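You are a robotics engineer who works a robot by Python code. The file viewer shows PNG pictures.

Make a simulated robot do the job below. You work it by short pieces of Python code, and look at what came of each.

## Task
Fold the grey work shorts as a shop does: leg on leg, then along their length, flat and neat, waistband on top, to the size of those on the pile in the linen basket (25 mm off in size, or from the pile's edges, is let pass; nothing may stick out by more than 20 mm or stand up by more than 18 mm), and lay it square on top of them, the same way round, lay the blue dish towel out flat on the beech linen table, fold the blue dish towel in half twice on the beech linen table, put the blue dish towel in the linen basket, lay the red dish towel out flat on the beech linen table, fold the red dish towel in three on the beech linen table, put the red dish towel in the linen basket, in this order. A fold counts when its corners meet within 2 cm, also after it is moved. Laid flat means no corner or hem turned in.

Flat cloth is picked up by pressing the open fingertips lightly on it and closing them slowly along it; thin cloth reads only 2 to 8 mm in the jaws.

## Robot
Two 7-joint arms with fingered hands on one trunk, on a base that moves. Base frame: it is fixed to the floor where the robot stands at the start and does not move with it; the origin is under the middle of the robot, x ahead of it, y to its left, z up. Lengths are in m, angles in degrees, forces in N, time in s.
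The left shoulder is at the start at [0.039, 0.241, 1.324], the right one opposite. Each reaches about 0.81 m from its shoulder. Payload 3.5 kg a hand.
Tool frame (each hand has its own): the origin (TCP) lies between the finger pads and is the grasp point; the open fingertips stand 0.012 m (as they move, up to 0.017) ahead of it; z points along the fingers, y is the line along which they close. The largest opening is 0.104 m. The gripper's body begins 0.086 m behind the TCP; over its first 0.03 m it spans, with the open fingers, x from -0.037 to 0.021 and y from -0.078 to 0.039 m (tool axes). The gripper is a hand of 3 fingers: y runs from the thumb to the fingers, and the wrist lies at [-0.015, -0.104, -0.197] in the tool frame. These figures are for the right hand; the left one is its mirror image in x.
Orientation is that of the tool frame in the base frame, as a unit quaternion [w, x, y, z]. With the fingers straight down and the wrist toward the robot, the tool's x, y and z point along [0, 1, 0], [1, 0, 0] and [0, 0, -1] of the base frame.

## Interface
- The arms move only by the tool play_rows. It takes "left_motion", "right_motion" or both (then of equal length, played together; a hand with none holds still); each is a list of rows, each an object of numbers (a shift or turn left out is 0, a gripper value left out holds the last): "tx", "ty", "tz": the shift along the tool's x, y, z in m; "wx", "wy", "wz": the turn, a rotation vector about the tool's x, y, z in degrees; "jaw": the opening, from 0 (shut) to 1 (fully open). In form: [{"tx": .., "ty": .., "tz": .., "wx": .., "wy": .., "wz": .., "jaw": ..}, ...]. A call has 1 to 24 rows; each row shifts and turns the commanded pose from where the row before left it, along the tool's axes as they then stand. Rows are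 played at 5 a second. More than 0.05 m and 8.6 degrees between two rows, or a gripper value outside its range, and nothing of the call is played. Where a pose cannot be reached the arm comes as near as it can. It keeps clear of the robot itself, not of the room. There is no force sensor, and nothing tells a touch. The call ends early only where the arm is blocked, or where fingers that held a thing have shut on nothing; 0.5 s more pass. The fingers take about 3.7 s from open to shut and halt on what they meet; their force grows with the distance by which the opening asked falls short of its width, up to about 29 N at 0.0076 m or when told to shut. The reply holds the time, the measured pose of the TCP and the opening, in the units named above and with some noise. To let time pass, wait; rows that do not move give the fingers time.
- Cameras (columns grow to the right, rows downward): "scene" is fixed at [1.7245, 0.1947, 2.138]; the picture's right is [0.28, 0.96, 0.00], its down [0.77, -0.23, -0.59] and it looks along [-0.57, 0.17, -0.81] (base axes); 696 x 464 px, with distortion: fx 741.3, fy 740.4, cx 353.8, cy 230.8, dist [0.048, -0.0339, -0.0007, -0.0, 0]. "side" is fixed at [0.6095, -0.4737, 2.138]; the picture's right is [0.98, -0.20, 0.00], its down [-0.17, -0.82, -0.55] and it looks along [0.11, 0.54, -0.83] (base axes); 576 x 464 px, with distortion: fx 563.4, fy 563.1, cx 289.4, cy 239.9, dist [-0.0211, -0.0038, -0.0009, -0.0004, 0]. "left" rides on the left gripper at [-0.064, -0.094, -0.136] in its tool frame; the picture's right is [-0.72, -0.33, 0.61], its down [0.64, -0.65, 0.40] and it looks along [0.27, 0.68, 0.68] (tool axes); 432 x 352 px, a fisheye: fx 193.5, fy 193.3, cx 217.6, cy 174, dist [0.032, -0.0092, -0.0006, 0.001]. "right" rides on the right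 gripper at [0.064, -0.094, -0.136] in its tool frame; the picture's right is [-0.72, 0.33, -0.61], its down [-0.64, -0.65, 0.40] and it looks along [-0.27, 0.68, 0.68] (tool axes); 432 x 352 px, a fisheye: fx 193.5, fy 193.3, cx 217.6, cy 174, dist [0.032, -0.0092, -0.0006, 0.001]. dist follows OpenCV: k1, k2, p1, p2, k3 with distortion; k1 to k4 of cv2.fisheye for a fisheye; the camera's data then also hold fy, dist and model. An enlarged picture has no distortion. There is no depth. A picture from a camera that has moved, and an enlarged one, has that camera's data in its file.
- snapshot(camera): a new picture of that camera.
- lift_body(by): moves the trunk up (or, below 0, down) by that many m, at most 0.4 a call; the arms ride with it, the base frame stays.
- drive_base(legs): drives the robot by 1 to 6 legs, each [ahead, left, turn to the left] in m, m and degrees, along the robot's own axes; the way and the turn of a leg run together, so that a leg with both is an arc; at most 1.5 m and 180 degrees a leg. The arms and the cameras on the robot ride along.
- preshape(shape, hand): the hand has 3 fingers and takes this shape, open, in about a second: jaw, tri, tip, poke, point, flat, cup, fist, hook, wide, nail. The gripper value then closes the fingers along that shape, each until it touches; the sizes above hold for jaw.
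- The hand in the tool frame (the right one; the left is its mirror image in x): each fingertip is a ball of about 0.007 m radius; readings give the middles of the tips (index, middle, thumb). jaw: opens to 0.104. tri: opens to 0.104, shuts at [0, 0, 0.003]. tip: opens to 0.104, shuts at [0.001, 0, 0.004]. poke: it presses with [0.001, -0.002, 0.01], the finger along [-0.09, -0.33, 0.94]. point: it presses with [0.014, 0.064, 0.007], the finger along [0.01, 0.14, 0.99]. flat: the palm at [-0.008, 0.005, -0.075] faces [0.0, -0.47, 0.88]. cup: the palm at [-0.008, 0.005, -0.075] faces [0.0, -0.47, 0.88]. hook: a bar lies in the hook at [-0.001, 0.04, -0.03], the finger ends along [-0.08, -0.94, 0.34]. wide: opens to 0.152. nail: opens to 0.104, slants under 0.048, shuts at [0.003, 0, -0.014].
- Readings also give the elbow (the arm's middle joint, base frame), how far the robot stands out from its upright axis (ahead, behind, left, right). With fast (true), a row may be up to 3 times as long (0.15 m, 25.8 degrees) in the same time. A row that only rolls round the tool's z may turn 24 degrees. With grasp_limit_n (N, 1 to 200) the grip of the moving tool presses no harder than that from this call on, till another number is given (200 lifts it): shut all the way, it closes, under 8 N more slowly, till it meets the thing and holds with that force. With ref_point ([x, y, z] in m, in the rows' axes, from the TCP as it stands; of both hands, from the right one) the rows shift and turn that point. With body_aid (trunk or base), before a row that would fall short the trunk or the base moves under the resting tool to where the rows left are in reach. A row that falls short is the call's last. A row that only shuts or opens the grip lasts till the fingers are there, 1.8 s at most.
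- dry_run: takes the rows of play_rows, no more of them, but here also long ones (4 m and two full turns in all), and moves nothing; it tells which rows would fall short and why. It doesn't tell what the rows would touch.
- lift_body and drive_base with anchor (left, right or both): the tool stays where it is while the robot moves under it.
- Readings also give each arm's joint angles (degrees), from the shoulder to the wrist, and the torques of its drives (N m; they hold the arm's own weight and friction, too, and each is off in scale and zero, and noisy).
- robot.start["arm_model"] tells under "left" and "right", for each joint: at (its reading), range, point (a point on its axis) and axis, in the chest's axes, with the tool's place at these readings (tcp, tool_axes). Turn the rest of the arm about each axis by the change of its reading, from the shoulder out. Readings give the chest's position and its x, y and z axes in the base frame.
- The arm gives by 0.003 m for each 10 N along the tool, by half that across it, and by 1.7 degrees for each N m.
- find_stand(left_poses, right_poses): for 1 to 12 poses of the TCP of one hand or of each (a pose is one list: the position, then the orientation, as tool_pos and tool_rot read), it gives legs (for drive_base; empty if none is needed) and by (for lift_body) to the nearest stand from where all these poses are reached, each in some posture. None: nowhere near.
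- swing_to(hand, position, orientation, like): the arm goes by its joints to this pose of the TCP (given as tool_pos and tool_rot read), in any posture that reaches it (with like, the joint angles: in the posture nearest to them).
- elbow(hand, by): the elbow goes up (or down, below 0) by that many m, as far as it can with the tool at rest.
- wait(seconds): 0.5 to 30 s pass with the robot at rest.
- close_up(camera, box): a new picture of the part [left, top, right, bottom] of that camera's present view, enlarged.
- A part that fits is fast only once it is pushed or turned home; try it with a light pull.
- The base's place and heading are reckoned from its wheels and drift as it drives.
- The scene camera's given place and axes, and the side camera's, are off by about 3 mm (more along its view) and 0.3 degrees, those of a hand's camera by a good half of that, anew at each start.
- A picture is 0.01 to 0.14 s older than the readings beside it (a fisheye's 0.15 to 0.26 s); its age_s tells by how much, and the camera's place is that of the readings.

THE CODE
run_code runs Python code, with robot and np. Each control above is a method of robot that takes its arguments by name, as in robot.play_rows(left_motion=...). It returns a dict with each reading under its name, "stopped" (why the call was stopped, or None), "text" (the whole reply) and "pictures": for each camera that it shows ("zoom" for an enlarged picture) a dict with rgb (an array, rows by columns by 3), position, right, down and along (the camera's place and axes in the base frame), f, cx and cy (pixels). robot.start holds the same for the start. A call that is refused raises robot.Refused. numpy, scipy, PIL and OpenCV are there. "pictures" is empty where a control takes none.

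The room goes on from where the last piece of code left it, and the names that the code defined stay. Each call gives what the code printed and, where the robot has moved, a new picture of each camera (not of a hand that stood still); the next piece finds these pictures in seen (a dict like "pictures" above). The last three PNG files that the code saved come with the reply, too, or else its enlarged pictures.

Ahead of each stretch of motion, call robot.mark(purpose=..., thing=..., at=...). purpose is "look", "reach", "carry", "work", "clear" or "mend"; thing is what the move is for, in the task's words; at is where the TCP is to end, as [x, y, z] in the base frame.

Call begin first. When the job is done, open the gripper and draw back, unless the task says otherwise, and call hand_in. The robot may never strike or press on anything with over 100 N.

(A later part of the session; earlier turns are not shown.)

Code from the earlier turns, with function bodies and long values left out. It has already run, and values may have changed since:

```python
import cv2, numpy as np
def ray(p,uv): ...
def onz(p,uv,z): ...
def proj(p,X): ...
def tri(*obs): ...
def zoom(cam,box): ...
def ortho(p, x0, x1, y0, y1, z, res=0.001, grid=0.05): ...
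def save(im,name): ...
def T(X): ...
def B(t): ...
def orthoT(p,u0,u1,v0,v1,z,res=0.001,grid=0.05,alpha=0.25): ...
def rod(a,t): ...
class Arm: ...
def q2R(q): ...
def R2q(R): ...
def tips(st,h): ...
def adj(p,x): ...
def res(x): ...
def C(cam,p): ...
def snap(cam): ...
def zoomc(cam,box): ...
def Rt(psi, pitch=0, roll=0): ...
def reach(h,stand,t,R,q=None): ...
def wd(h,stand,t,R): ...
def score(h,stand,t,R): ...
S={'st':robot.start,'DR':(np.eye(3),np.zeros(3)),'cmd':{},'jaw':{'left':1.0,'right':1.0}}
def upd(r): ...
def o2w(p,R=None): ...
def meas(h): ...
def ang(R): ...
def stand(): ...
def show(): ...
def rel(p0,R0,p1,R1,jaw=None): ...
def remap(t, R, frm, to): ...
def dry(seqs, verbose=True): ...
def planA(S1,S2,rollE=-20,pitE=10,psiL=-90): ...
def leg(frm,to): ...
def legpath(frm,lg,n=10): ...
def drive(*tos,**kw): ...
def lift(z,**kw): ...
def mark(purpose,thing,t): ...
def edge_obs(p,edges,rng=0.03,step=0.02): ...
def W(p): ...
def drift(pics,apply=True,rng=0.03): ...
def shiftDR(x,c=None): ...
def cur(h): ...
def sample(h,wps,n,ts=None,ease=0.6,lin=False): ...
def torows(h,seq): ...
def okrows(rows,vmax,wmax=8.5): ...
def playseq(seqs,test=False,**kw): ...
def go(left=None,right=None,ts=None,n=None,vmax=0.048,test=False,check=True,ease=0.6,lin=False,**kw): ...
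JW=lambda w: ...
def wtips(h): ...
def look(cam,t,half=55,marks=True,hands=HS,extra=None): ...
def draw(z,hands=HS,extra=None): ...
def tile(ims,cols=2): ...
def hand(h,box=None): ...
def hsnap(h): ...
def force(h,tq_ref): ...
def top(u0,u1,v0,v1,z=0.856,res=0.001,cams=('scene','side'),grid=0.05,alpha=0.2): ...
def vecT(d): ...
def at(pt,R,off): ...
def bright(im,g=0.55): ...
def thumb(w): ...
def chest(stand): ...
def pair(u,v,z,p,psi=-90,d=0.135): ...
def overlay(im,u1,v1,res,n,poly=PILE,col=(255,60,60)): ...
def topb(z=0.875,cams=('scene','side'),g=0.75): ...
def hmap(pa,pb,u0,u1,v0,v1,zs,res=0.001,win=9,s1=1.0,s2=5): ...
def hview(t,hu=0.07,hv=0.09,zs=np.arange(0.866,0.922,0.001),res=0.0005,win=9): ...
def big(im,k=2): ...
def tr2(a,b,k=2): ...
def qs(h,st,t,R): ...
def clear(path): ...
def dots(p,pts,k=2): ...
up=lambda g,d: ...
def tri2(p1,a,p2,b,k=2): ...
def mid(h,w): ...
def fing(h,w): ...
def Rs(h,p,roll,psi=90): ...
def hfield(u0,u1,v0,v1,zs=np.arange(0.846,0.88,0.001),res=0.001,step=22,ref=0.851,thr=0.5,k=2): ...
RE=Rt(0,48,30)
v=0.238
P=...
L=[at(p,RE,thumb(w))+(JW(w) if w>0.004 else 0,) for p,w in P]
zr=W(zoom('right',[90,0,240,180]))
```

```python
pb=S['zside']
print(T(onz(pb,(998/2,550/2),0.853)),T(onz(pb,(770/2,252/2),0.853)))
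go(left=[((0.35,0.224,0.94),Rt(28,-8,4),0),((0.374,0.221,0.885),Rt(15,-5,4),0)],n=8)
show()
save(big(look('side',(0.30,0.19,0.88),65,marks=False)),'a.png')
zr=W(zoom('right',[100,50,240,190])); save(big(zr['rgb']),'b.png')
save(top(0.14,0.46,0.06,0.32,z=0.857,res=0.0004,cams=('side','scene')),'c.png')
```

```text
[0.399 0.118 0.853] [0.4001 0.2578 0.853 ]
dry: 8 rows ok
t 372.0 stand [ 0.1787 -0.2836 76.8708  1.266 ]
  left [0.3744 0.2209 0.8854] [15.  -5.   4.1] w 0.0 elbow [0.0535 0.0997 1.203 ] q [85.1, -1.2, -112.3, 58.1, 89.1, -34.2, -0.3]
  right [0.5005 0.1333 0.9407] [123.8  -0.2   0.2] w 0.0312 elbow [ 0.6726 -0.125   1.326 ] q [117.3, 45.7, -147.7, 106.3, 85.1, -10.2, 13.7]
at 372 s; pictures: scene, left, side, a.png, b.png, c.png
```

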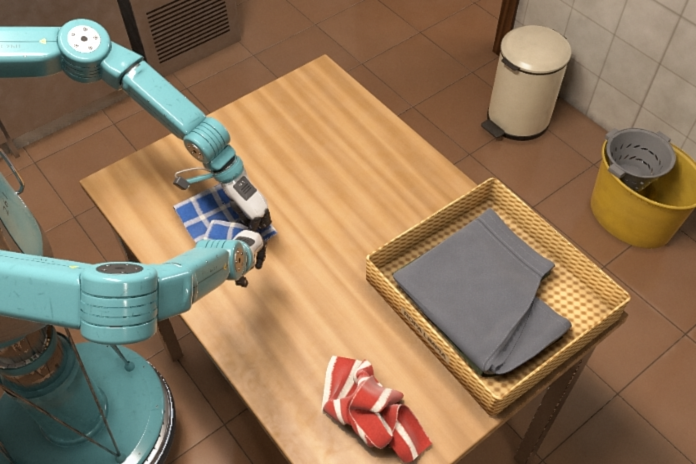

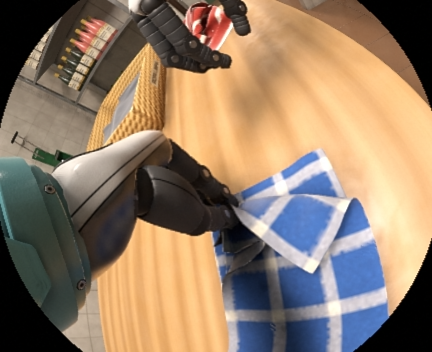

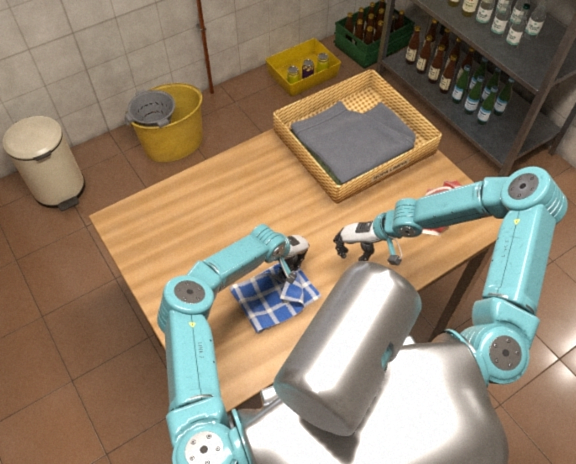

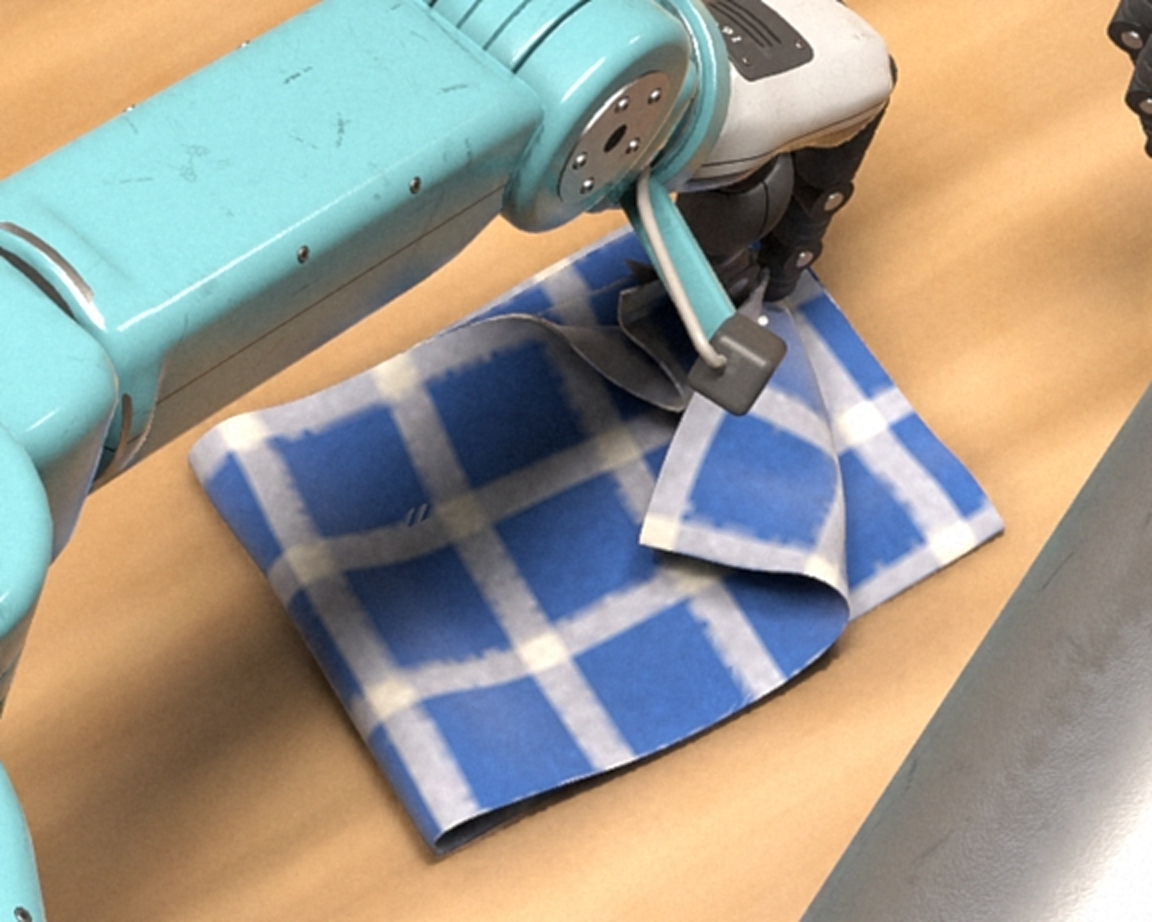

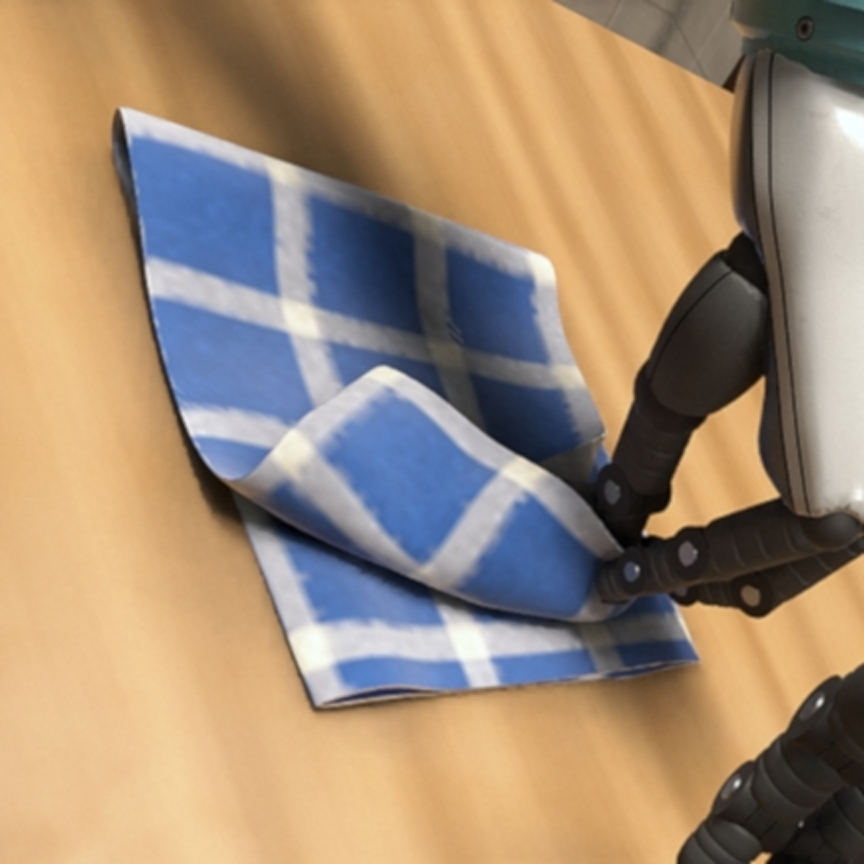

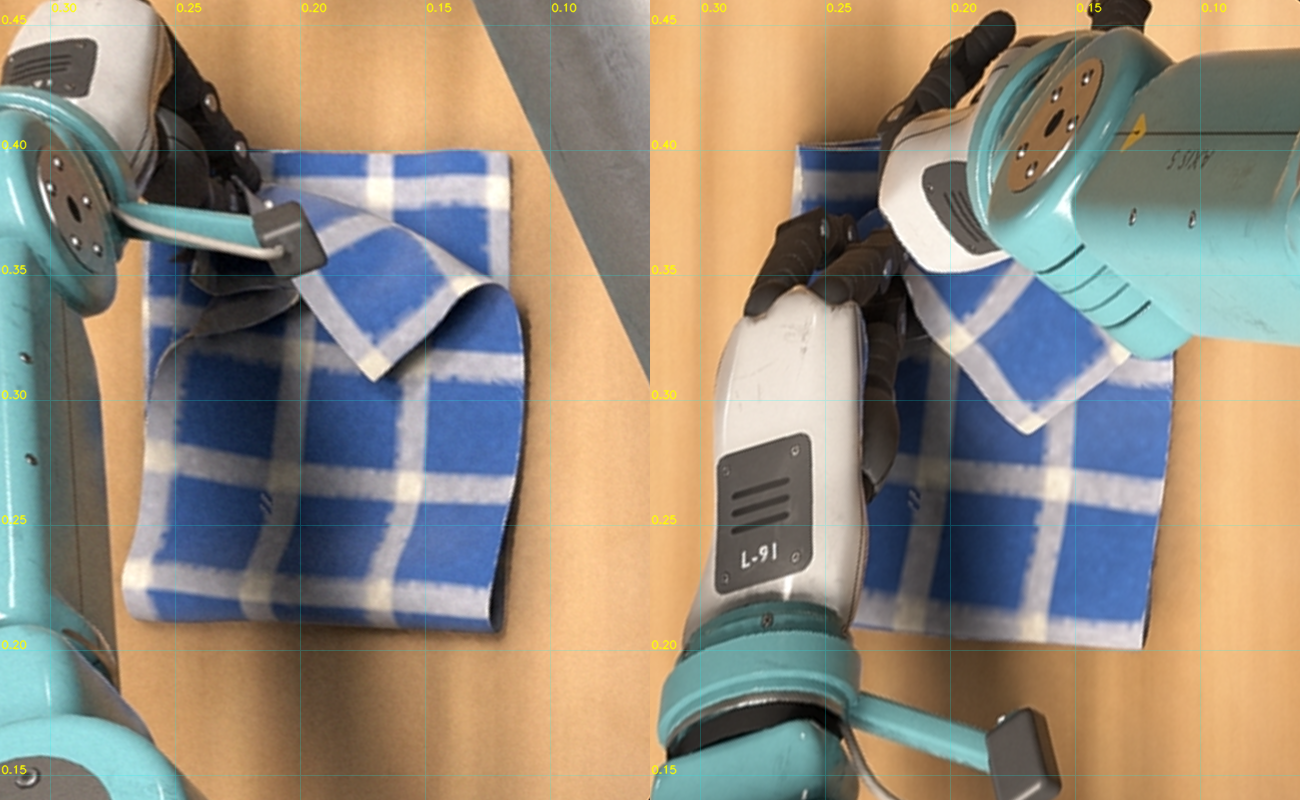

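```python
th=T(wtips('left'))[2]; print(th)
L=[at(th+[0.002,0,0],Rt(15,0,4),thumb(0.02))+(JW(0.02),),at(th+[0.008,0,-0.004],Rt(15,10,6),thumb(0.045))+(JW(0.045),),at((0.392,th[1],0.873),Rt(15,20,8),thumb(0.06))+(JW(0.06),)]
go(left=L,ts=[4,8,12],n=12,lin=True,ease=0)
show()
save(big(look('side',(0.33,0.19,0.88),55,marks=False)),'a.png')
zr=W(zoom('right',[100,60,240,200])); S['zright']=zr; zl=W(zoom('left',[200,130,380,330])); S['zleft']=zl; save(tile([big(zl['rgb']),big(zr['rgb'])]),'b.png')
```

```text
[0.3668 0.2175 0.8819]
dry: 12 rows ok
t 374.8 stand [ 0.1787 -0.2836 76.8708  1.266 ]
  left [0.4252 0.2254 0.8892] [14.9 20.   8.1] w 0.0577 elbow [0.0208 0.089  1.142 ] q [72.1, 4.7, -100.4, 64.5, 39.5, -15.3, 29.8]
  right [0.5005 0.1333 0.9406] [123.8  -0.2   0.2] w 0.0312 elbow [ 0.6726 -0.125   1.326 ] q [117.3, 45.7, -147.7, 106.3, 85.1, -10.2, 13.7]
at 375 s; pictures: scene, left, side, a.png, b.png
```

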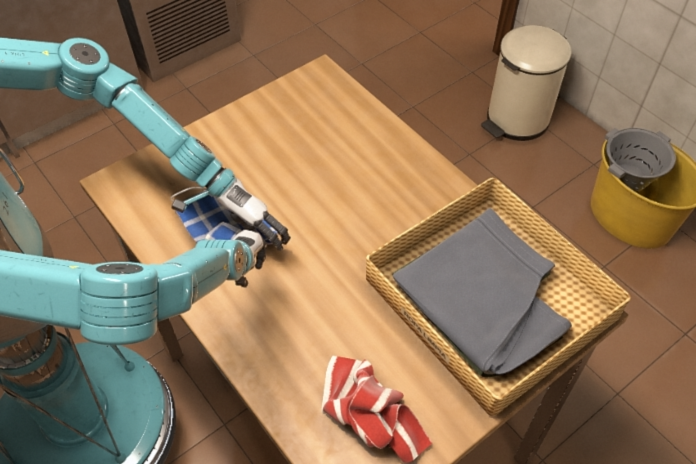

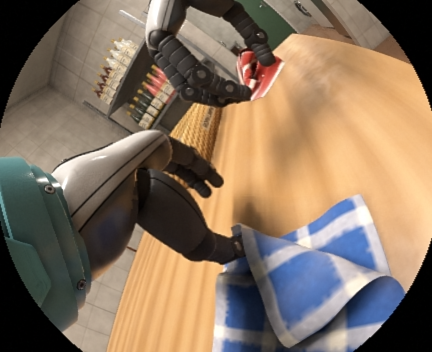

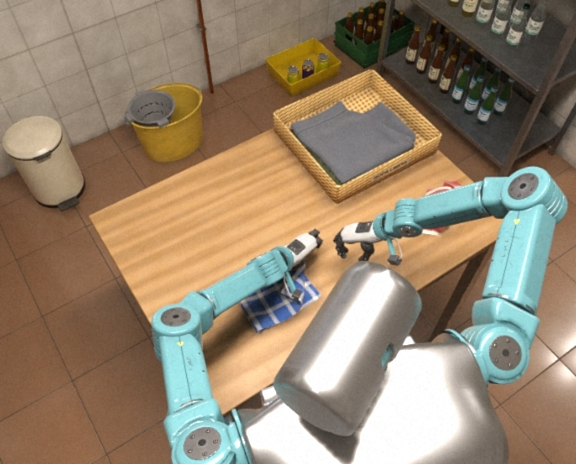

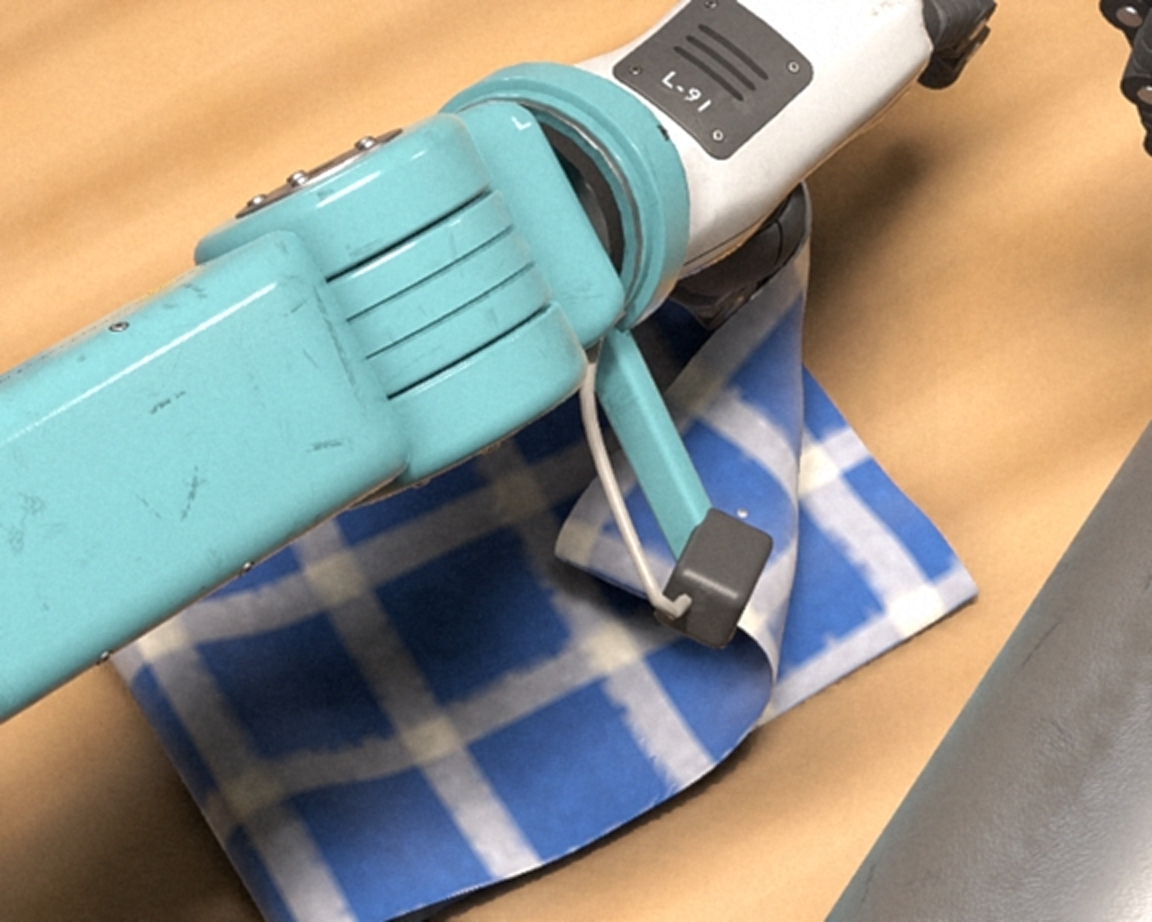

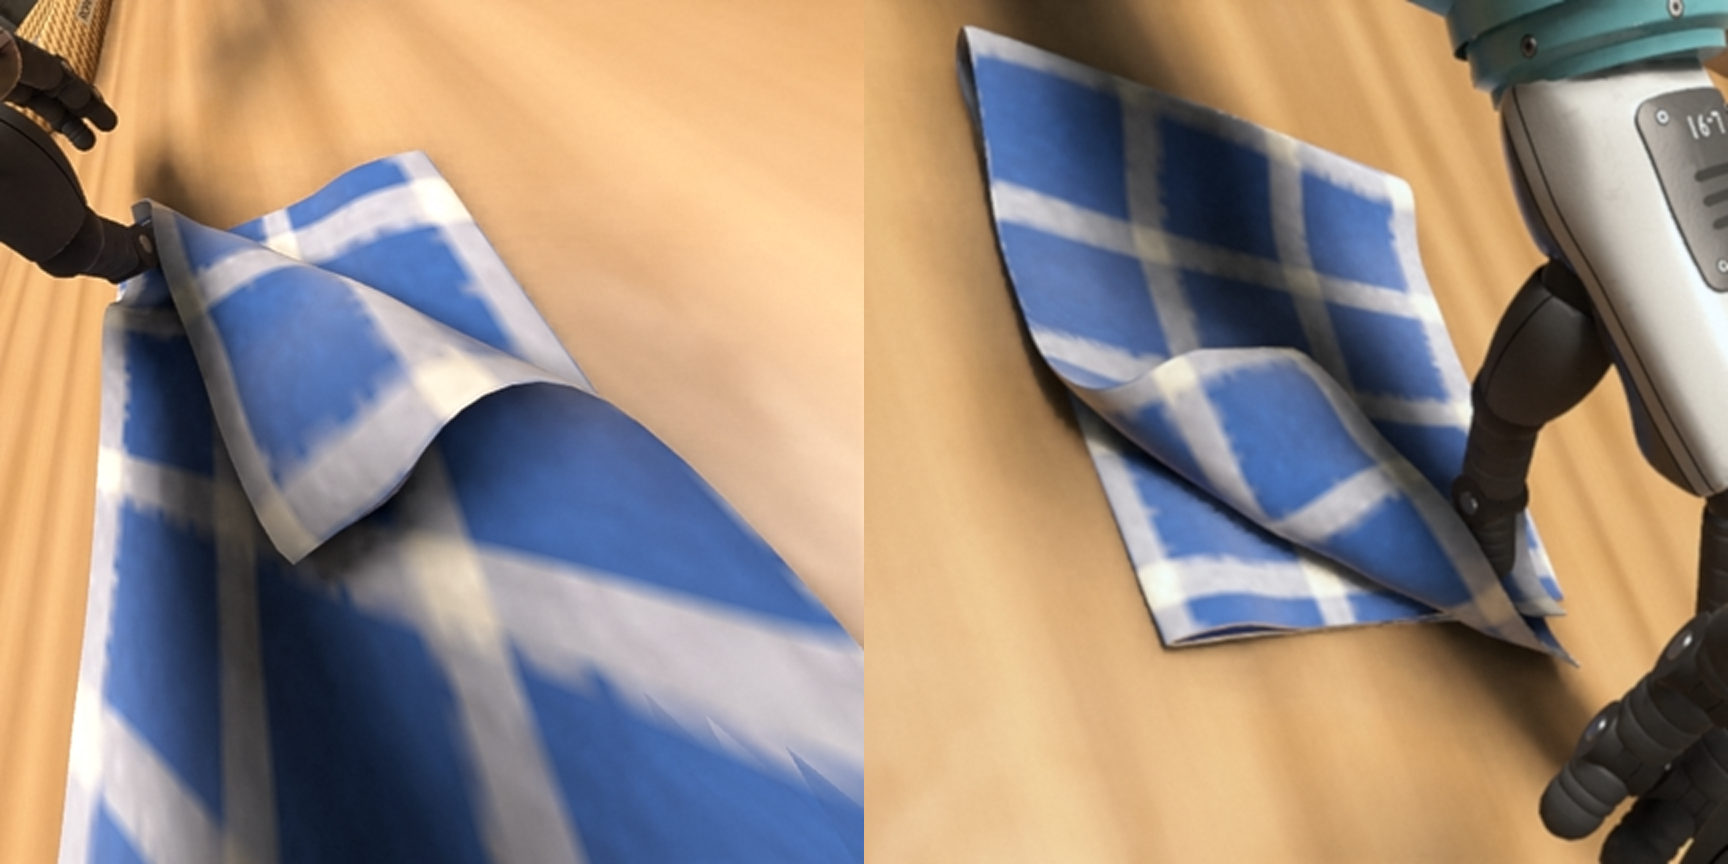

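```python
mark('mend','blue dish towel',(0.44,0.125,0.885))
w=0.06; j=JW(w); R=Rt(10,18,8)
L=[at(p,R,thumb(w))+(j,) for p in [(0.378,0.208,0.872),(0.364,0.178,0.872),(0.372,0.148,0.873),(0.40,0.128,0.872),(0.415,0.122,0.872)]]
R_=[((0.54,0.10,0.95),Rt(115,5,4),JW(0.035)),((0.58,0.06,0.96),Rt(105,10,8),JW(0.04))]+[((0.60,0.04,0.965),Rt(100,12,10),JW(0.04))]*3
go(left=L,right=R_,ts=[3,6,9,12,14],n=14)
show()
save(big(look('scene',(0.33,0.19,0.88),65,marks=False)),'a.png')
zr=W(zoom('right',[80,60,220,200])); S['zright']=zr; zl=W(zoom('left',[150,170,330,350])); S['zleft']=zl; save(tile([big(zl['rgb']),big(zr['rgb'])]),'b.png')
```

```text
dry: 14 rows ok
t 378.1 stand [ 0.1787 -0.2836 76.8708  1.2657]
  left [0.4488 0.1276 0.887 ] [10.  18.   8.2] w 0.0577 elbow [0.0224 0.0739 1.113 ] q [65.4, 3.8, -95.4, 79.1, 26.0, -29.3, 34.8]
  right [0.6003 0.0402 0.965 ] [100.   12.1   9.9] w 0.0394 elbow [ 0.7226 -0.3399  1.249 ] q [104.6, 91.9, -127.3, 119.2, 82.8, -16.5, 3.9]
at 378 s; pictures: scene, right, left, side, a.png, b.png
```

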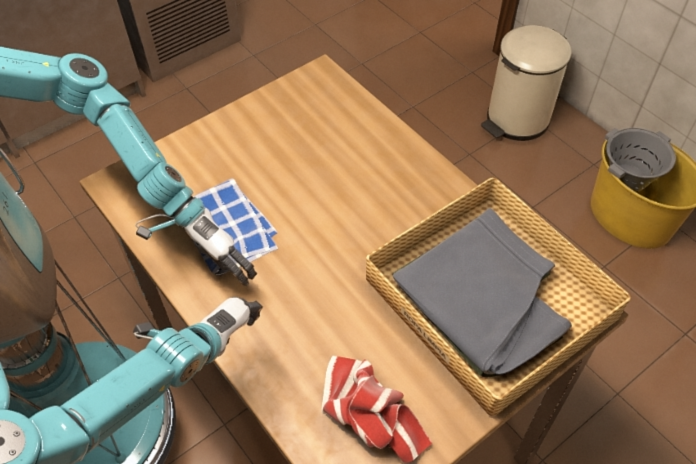

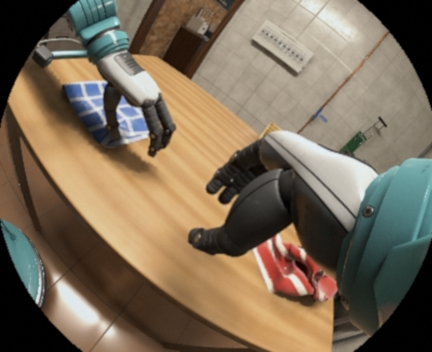

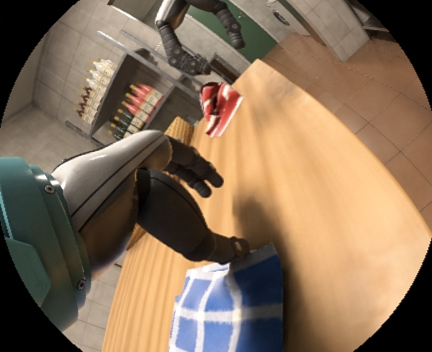

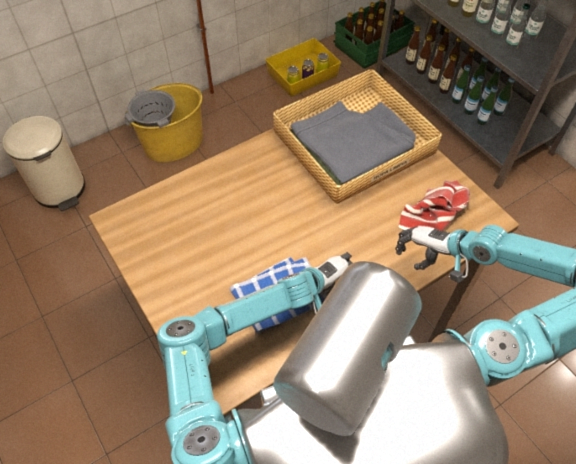

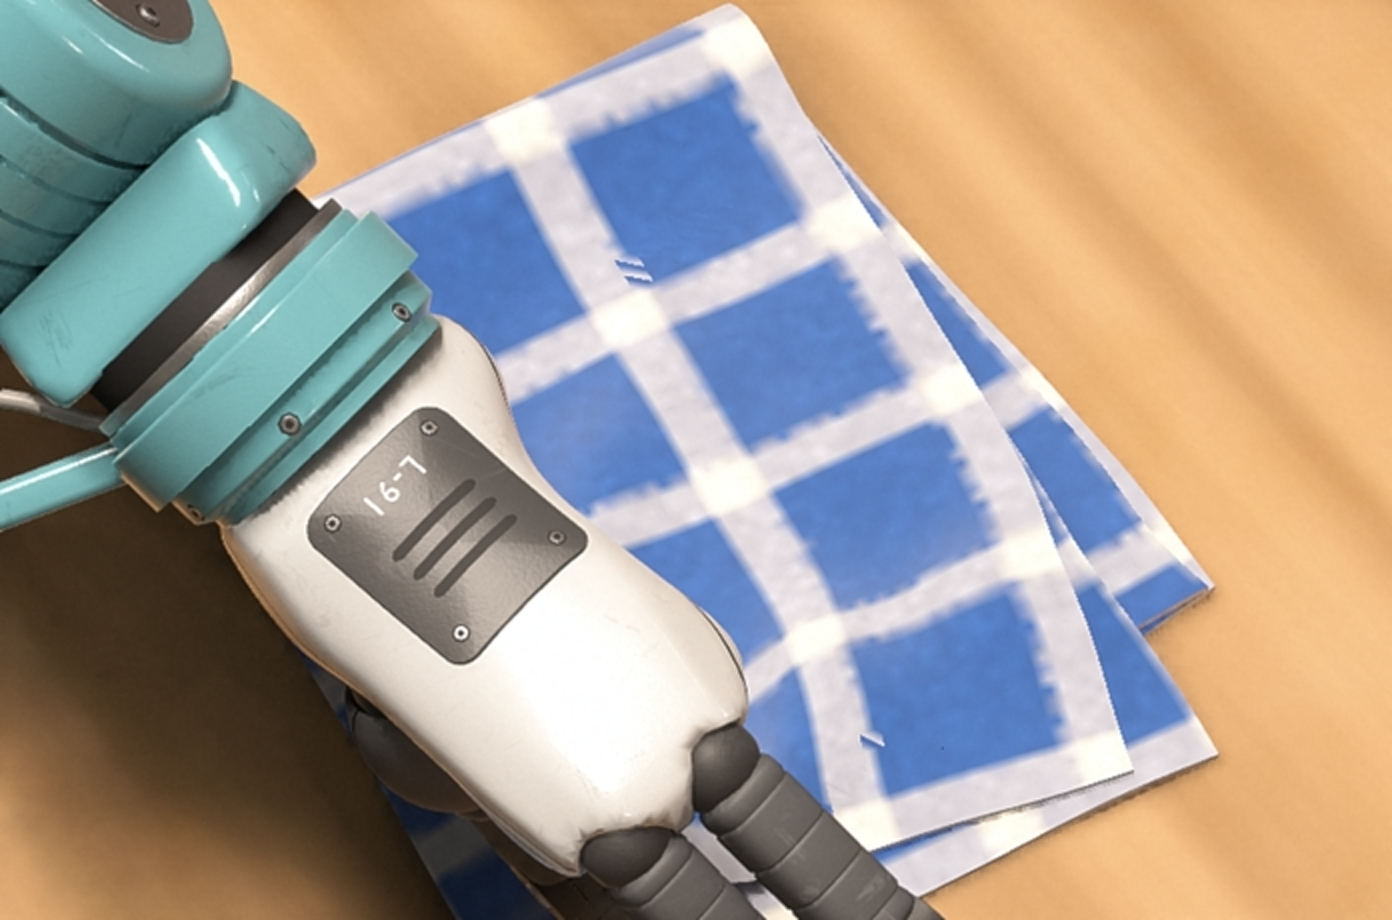

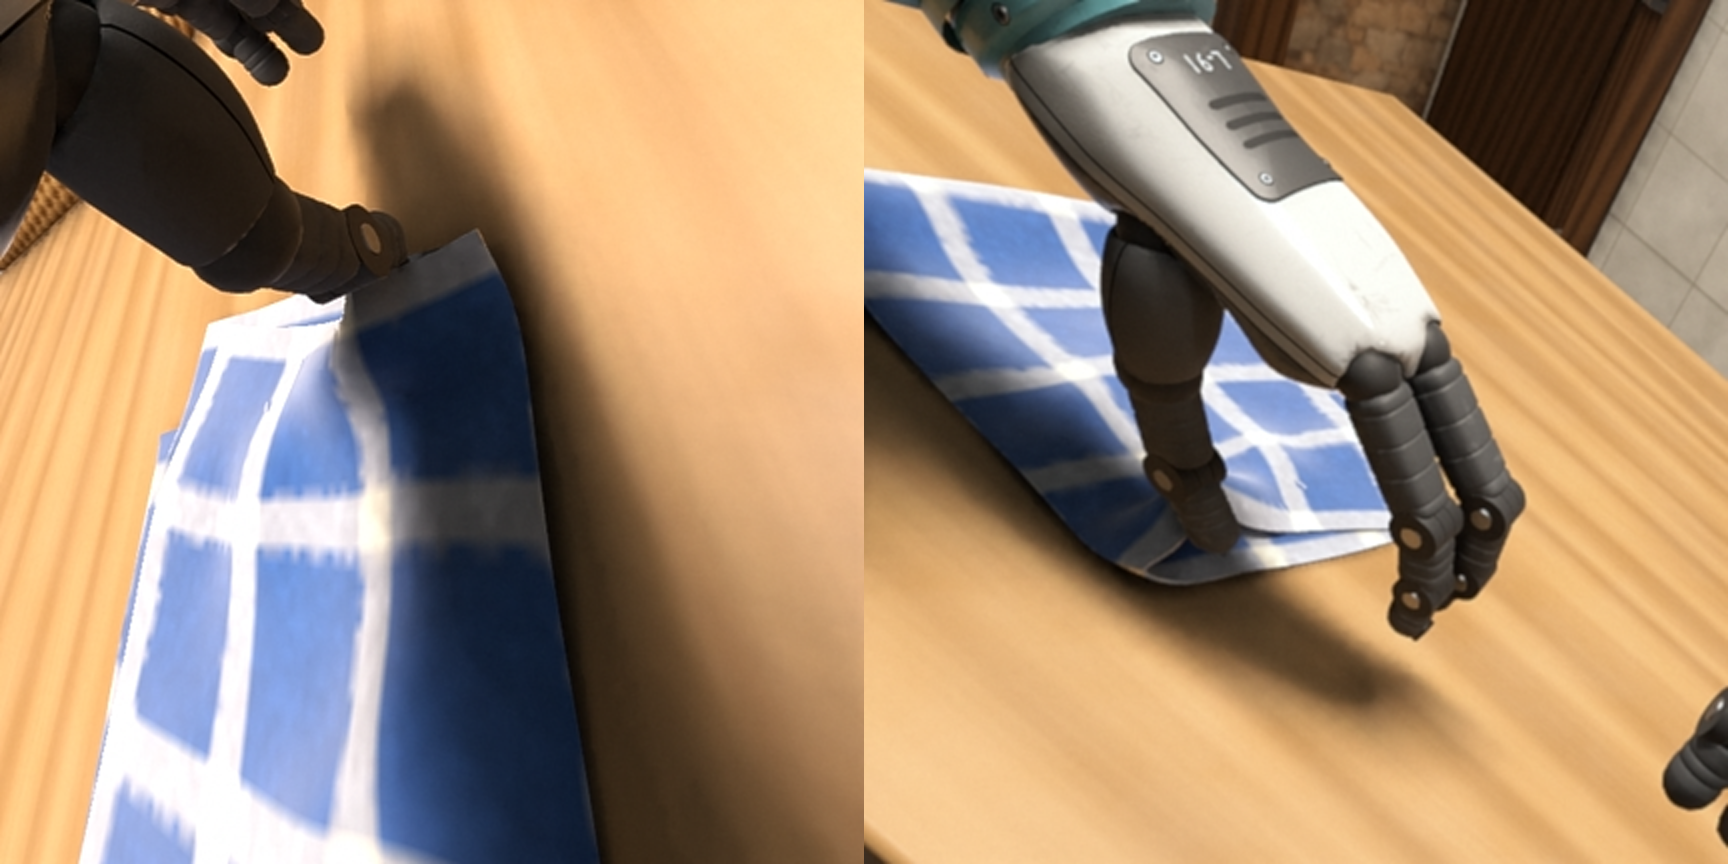

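```python
go(left=[((0.44,0.135,0.92),Rt(14,15,6),j),((0.30,0.24,0.96),Rt(55,4,0),JW(0.04))],n=9)
show()
save(top(0.16,0.48,0.04,0.32,z=0.856,res=0.0004,cams=('side','scene'),grid=0.02),'c.png')
zl=W(zoom('left',[200,120,400,330])); S['zleft']=zl; zr=W(zoom('right',[50,60,180,190])); S['zright']=zr; save(tile([big(zl['rgb']),big(zr['rgb'])]),'b.png')
save(big(look('scene',(0.39,0.18,0.86),50,marks=False)),'a.png')
```

```text
dry: 9 rows ok
t 381.0 stand [ 0.1787 -0.2836 76.8708  1.2664]
  left [0.3009 0.2389 0.961 ] [54.7  4.  -0.1] w 0.0406 elbow [-0.0556  0.1025  1.158 ] q [72.8, 19.6, -83.0, 93.5, 35.7, -65.6, 57.6]
  right [0.6002 0.0402 0.965 ] [100.   12.1   9.9] w 0.0394 elbow [ 0.7226 -0.3399  1.25  ] q [104.5, 91.8, -127.4, 119.1, 82.7, -16.4, 3.9]
at 381 s; pictures: scene, left, side, c.png, b.png, a.png
```

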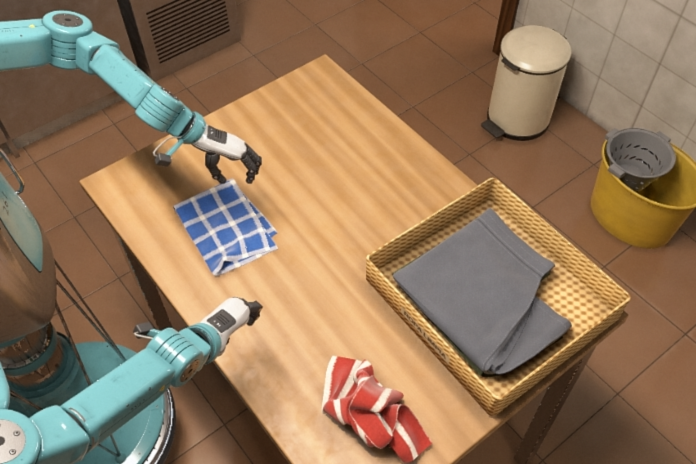

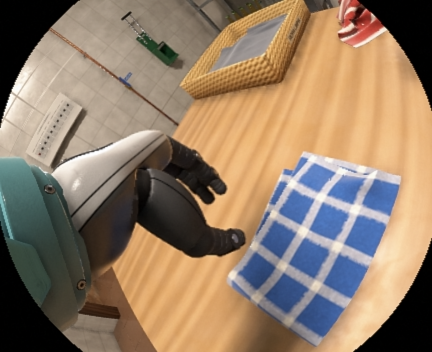

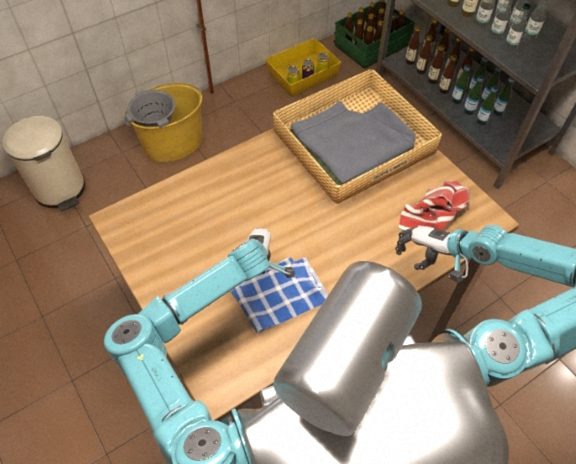

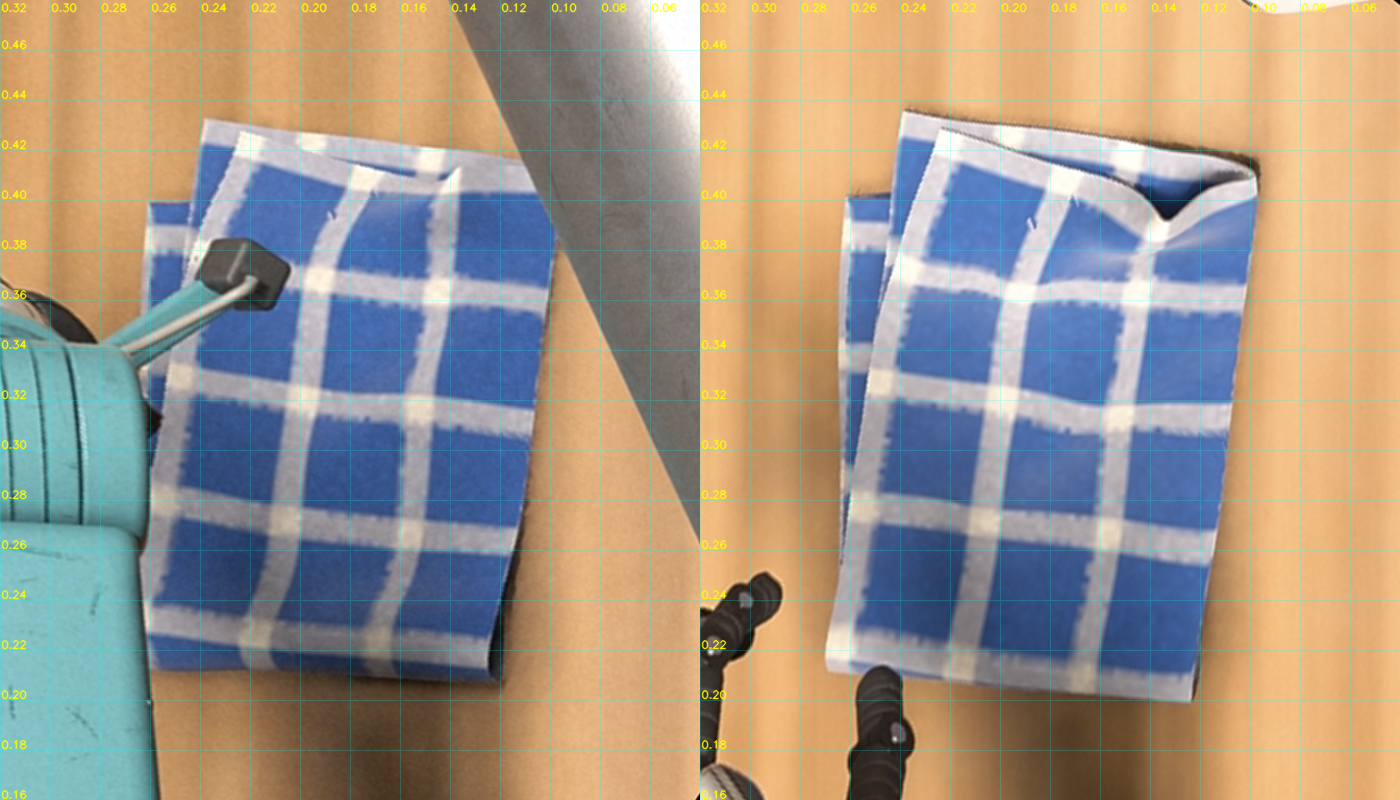

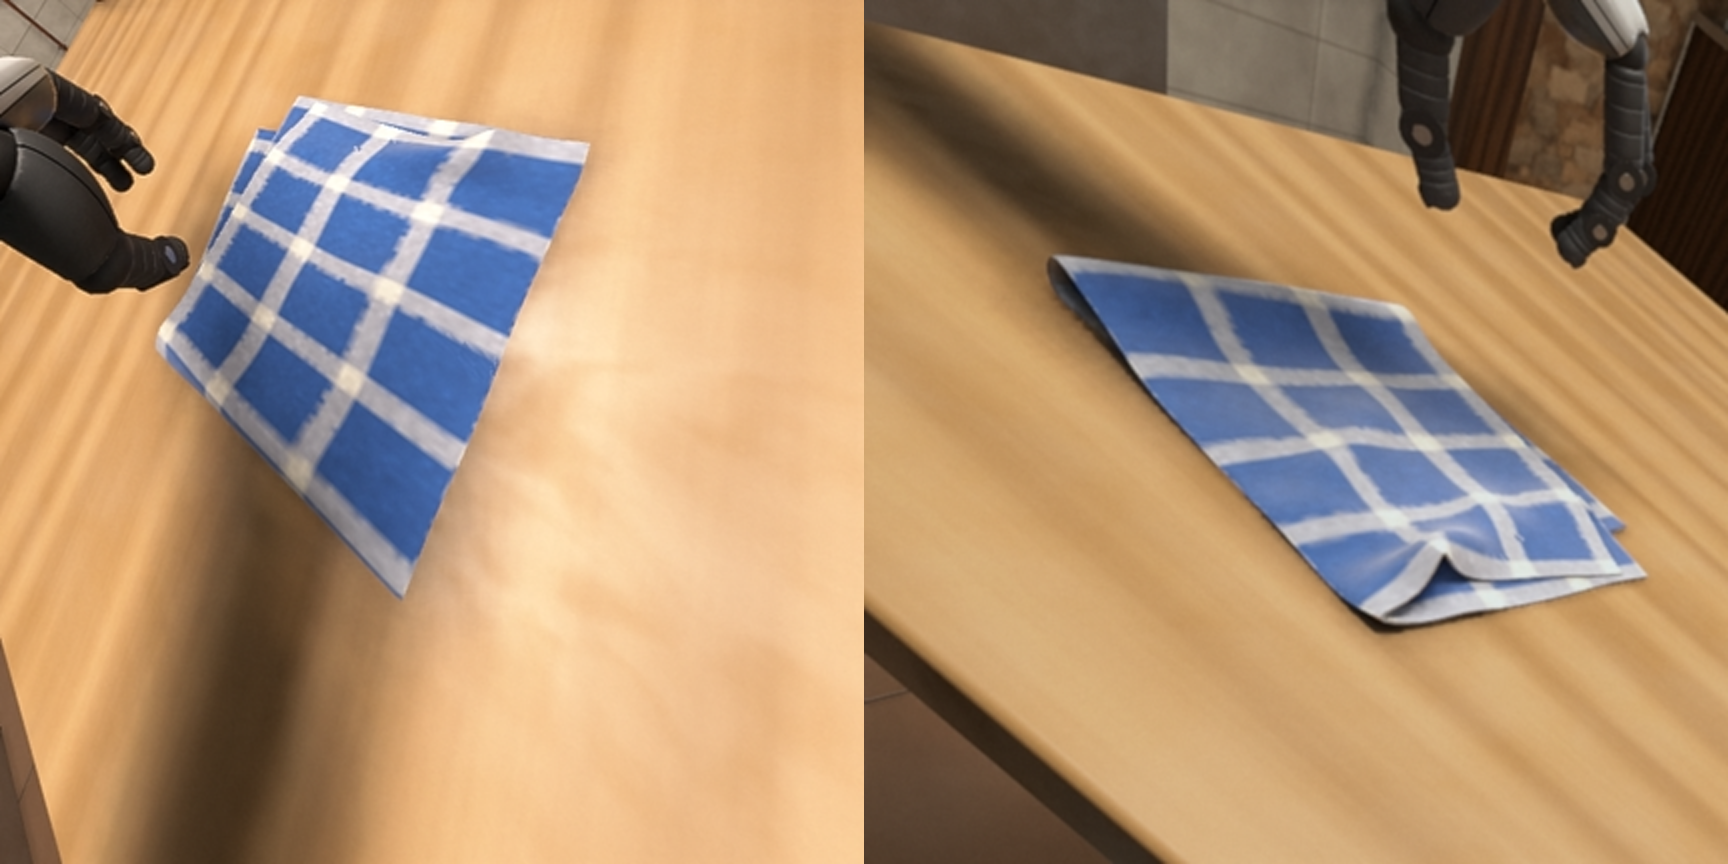

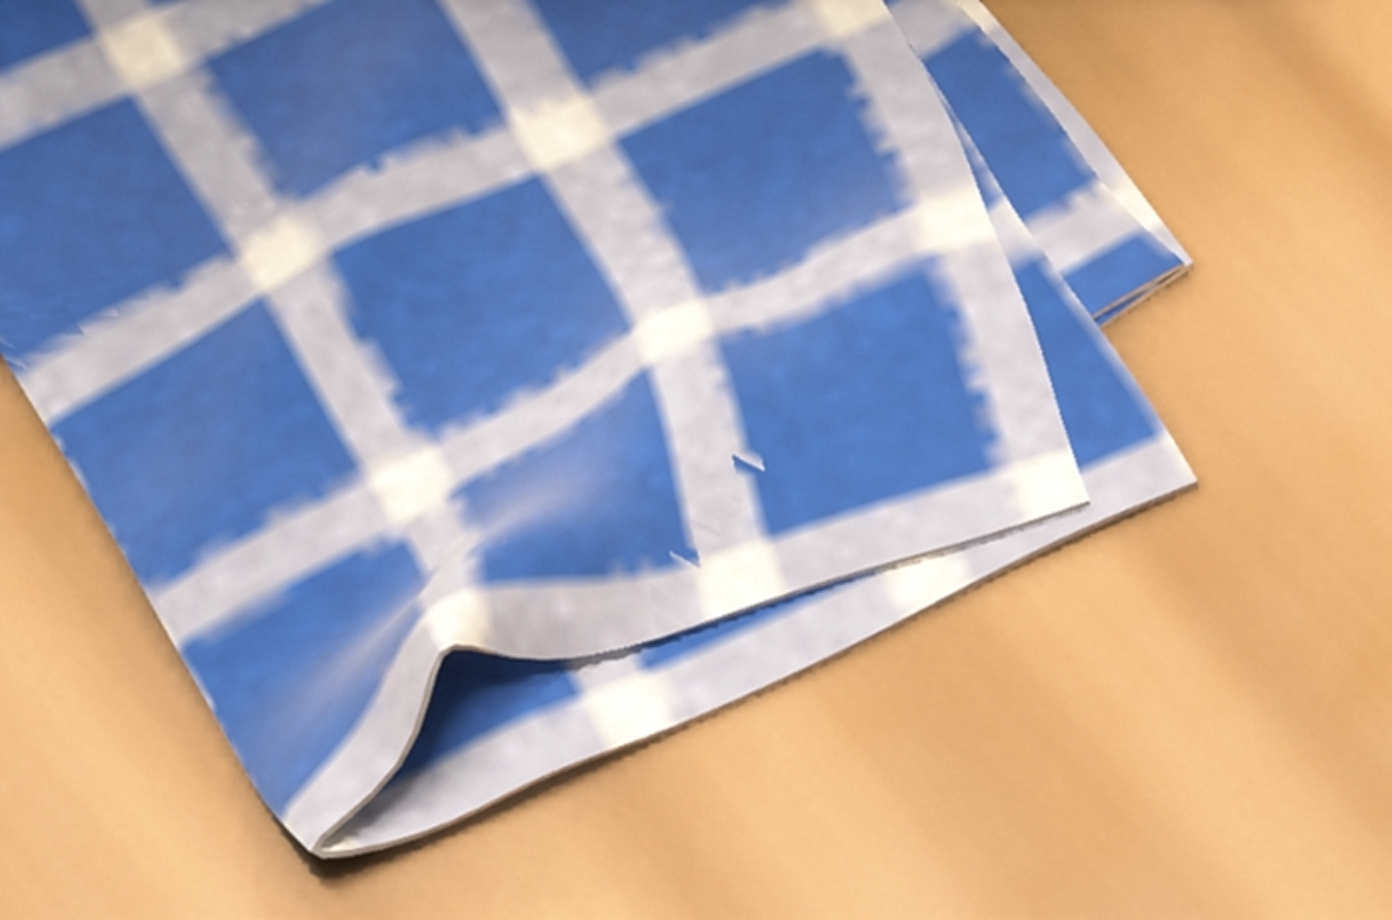

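```python
import inspect
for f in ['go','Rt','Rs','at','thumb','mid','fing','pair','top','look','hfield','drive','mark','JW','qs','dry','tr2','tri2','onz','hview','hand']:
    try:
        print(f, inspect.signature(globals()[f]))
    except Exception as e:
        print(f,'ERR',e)
show()
im=top(0.14,0.50,0.02,0.34)
print(type(im), getattr(im,'shape',None))
save(im,'a.png')
```

```text
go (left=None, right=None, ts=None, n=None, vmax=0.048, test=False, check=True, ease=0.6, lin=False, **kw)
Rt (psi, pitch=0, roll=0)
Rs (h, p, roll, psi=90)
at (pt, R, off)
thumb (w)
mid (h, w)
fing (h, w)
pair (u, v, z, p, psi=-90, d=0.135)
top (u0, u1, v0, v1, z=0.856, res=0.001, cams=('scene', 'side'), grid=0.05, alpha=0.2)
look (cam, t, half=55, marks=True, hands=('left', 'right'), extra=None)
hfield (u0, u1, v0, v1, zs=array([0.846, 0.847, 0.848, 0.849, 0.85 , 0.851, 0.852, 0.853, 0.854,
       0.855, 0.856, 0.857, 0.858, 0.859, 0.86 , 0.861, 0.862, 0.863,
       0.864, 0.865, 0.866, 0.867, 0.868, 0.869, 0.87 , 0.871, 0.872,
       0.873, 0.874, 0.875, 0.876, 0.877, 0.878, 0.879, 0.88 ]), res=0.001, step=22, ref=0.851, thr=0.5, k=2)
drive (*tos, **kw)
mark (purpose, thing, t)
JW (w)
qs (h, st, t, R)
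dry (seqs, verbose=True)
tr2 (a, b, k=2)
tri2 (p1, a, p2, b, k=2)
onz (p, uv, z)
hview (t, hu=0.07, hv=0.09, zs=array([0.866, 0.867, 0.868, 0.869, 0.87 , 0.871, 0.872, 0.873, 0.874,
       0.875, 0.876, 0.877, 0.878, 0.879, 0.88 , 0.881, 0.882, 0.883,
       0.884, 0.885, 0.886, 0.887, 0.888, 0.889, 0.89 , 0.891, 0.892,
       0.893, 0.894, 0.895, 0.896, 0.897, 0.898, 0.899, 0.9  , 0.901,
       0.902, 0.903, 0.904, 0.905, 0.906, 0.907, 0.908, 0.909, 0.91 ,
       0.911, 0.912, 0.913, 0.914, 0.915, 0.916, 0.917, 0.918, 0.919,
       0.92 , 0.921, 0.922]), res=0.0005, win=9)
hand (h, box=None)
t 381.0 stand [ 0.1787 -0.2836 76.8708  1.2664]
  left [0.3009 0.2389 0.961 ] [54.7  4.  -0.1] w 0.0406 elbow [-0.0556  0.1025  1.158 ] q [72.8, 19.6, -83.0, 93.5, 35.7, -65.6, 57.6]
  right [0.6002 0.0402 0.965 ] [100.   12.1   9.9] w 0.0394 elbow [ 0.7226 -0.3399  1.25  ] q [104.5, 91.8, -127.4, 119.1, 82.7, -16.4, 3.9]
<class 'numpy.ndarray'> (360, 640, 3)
at 381 s; pictures: a.png
```

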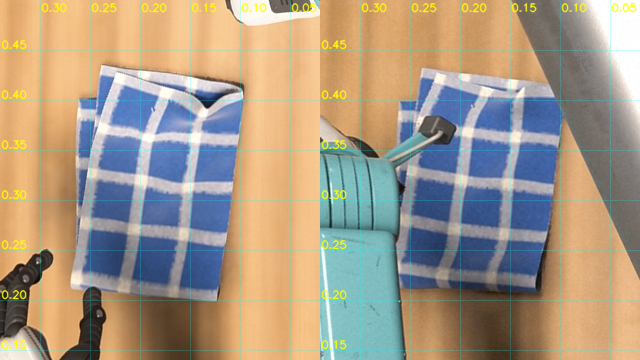

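```python
im=top(0.17,0.47,0.06,0.31,res=0.0004)
save(im,'a.png')
a=robot.snapshot(camera='scene')['pictures']['scene']; b=robot.snapshot(camera='side')['pictures']['side']
save(np.hstack([a['rgb'],b['rgb']]),'b.png')
```

```text
at 381 s; pictures: a.png, b.png
```

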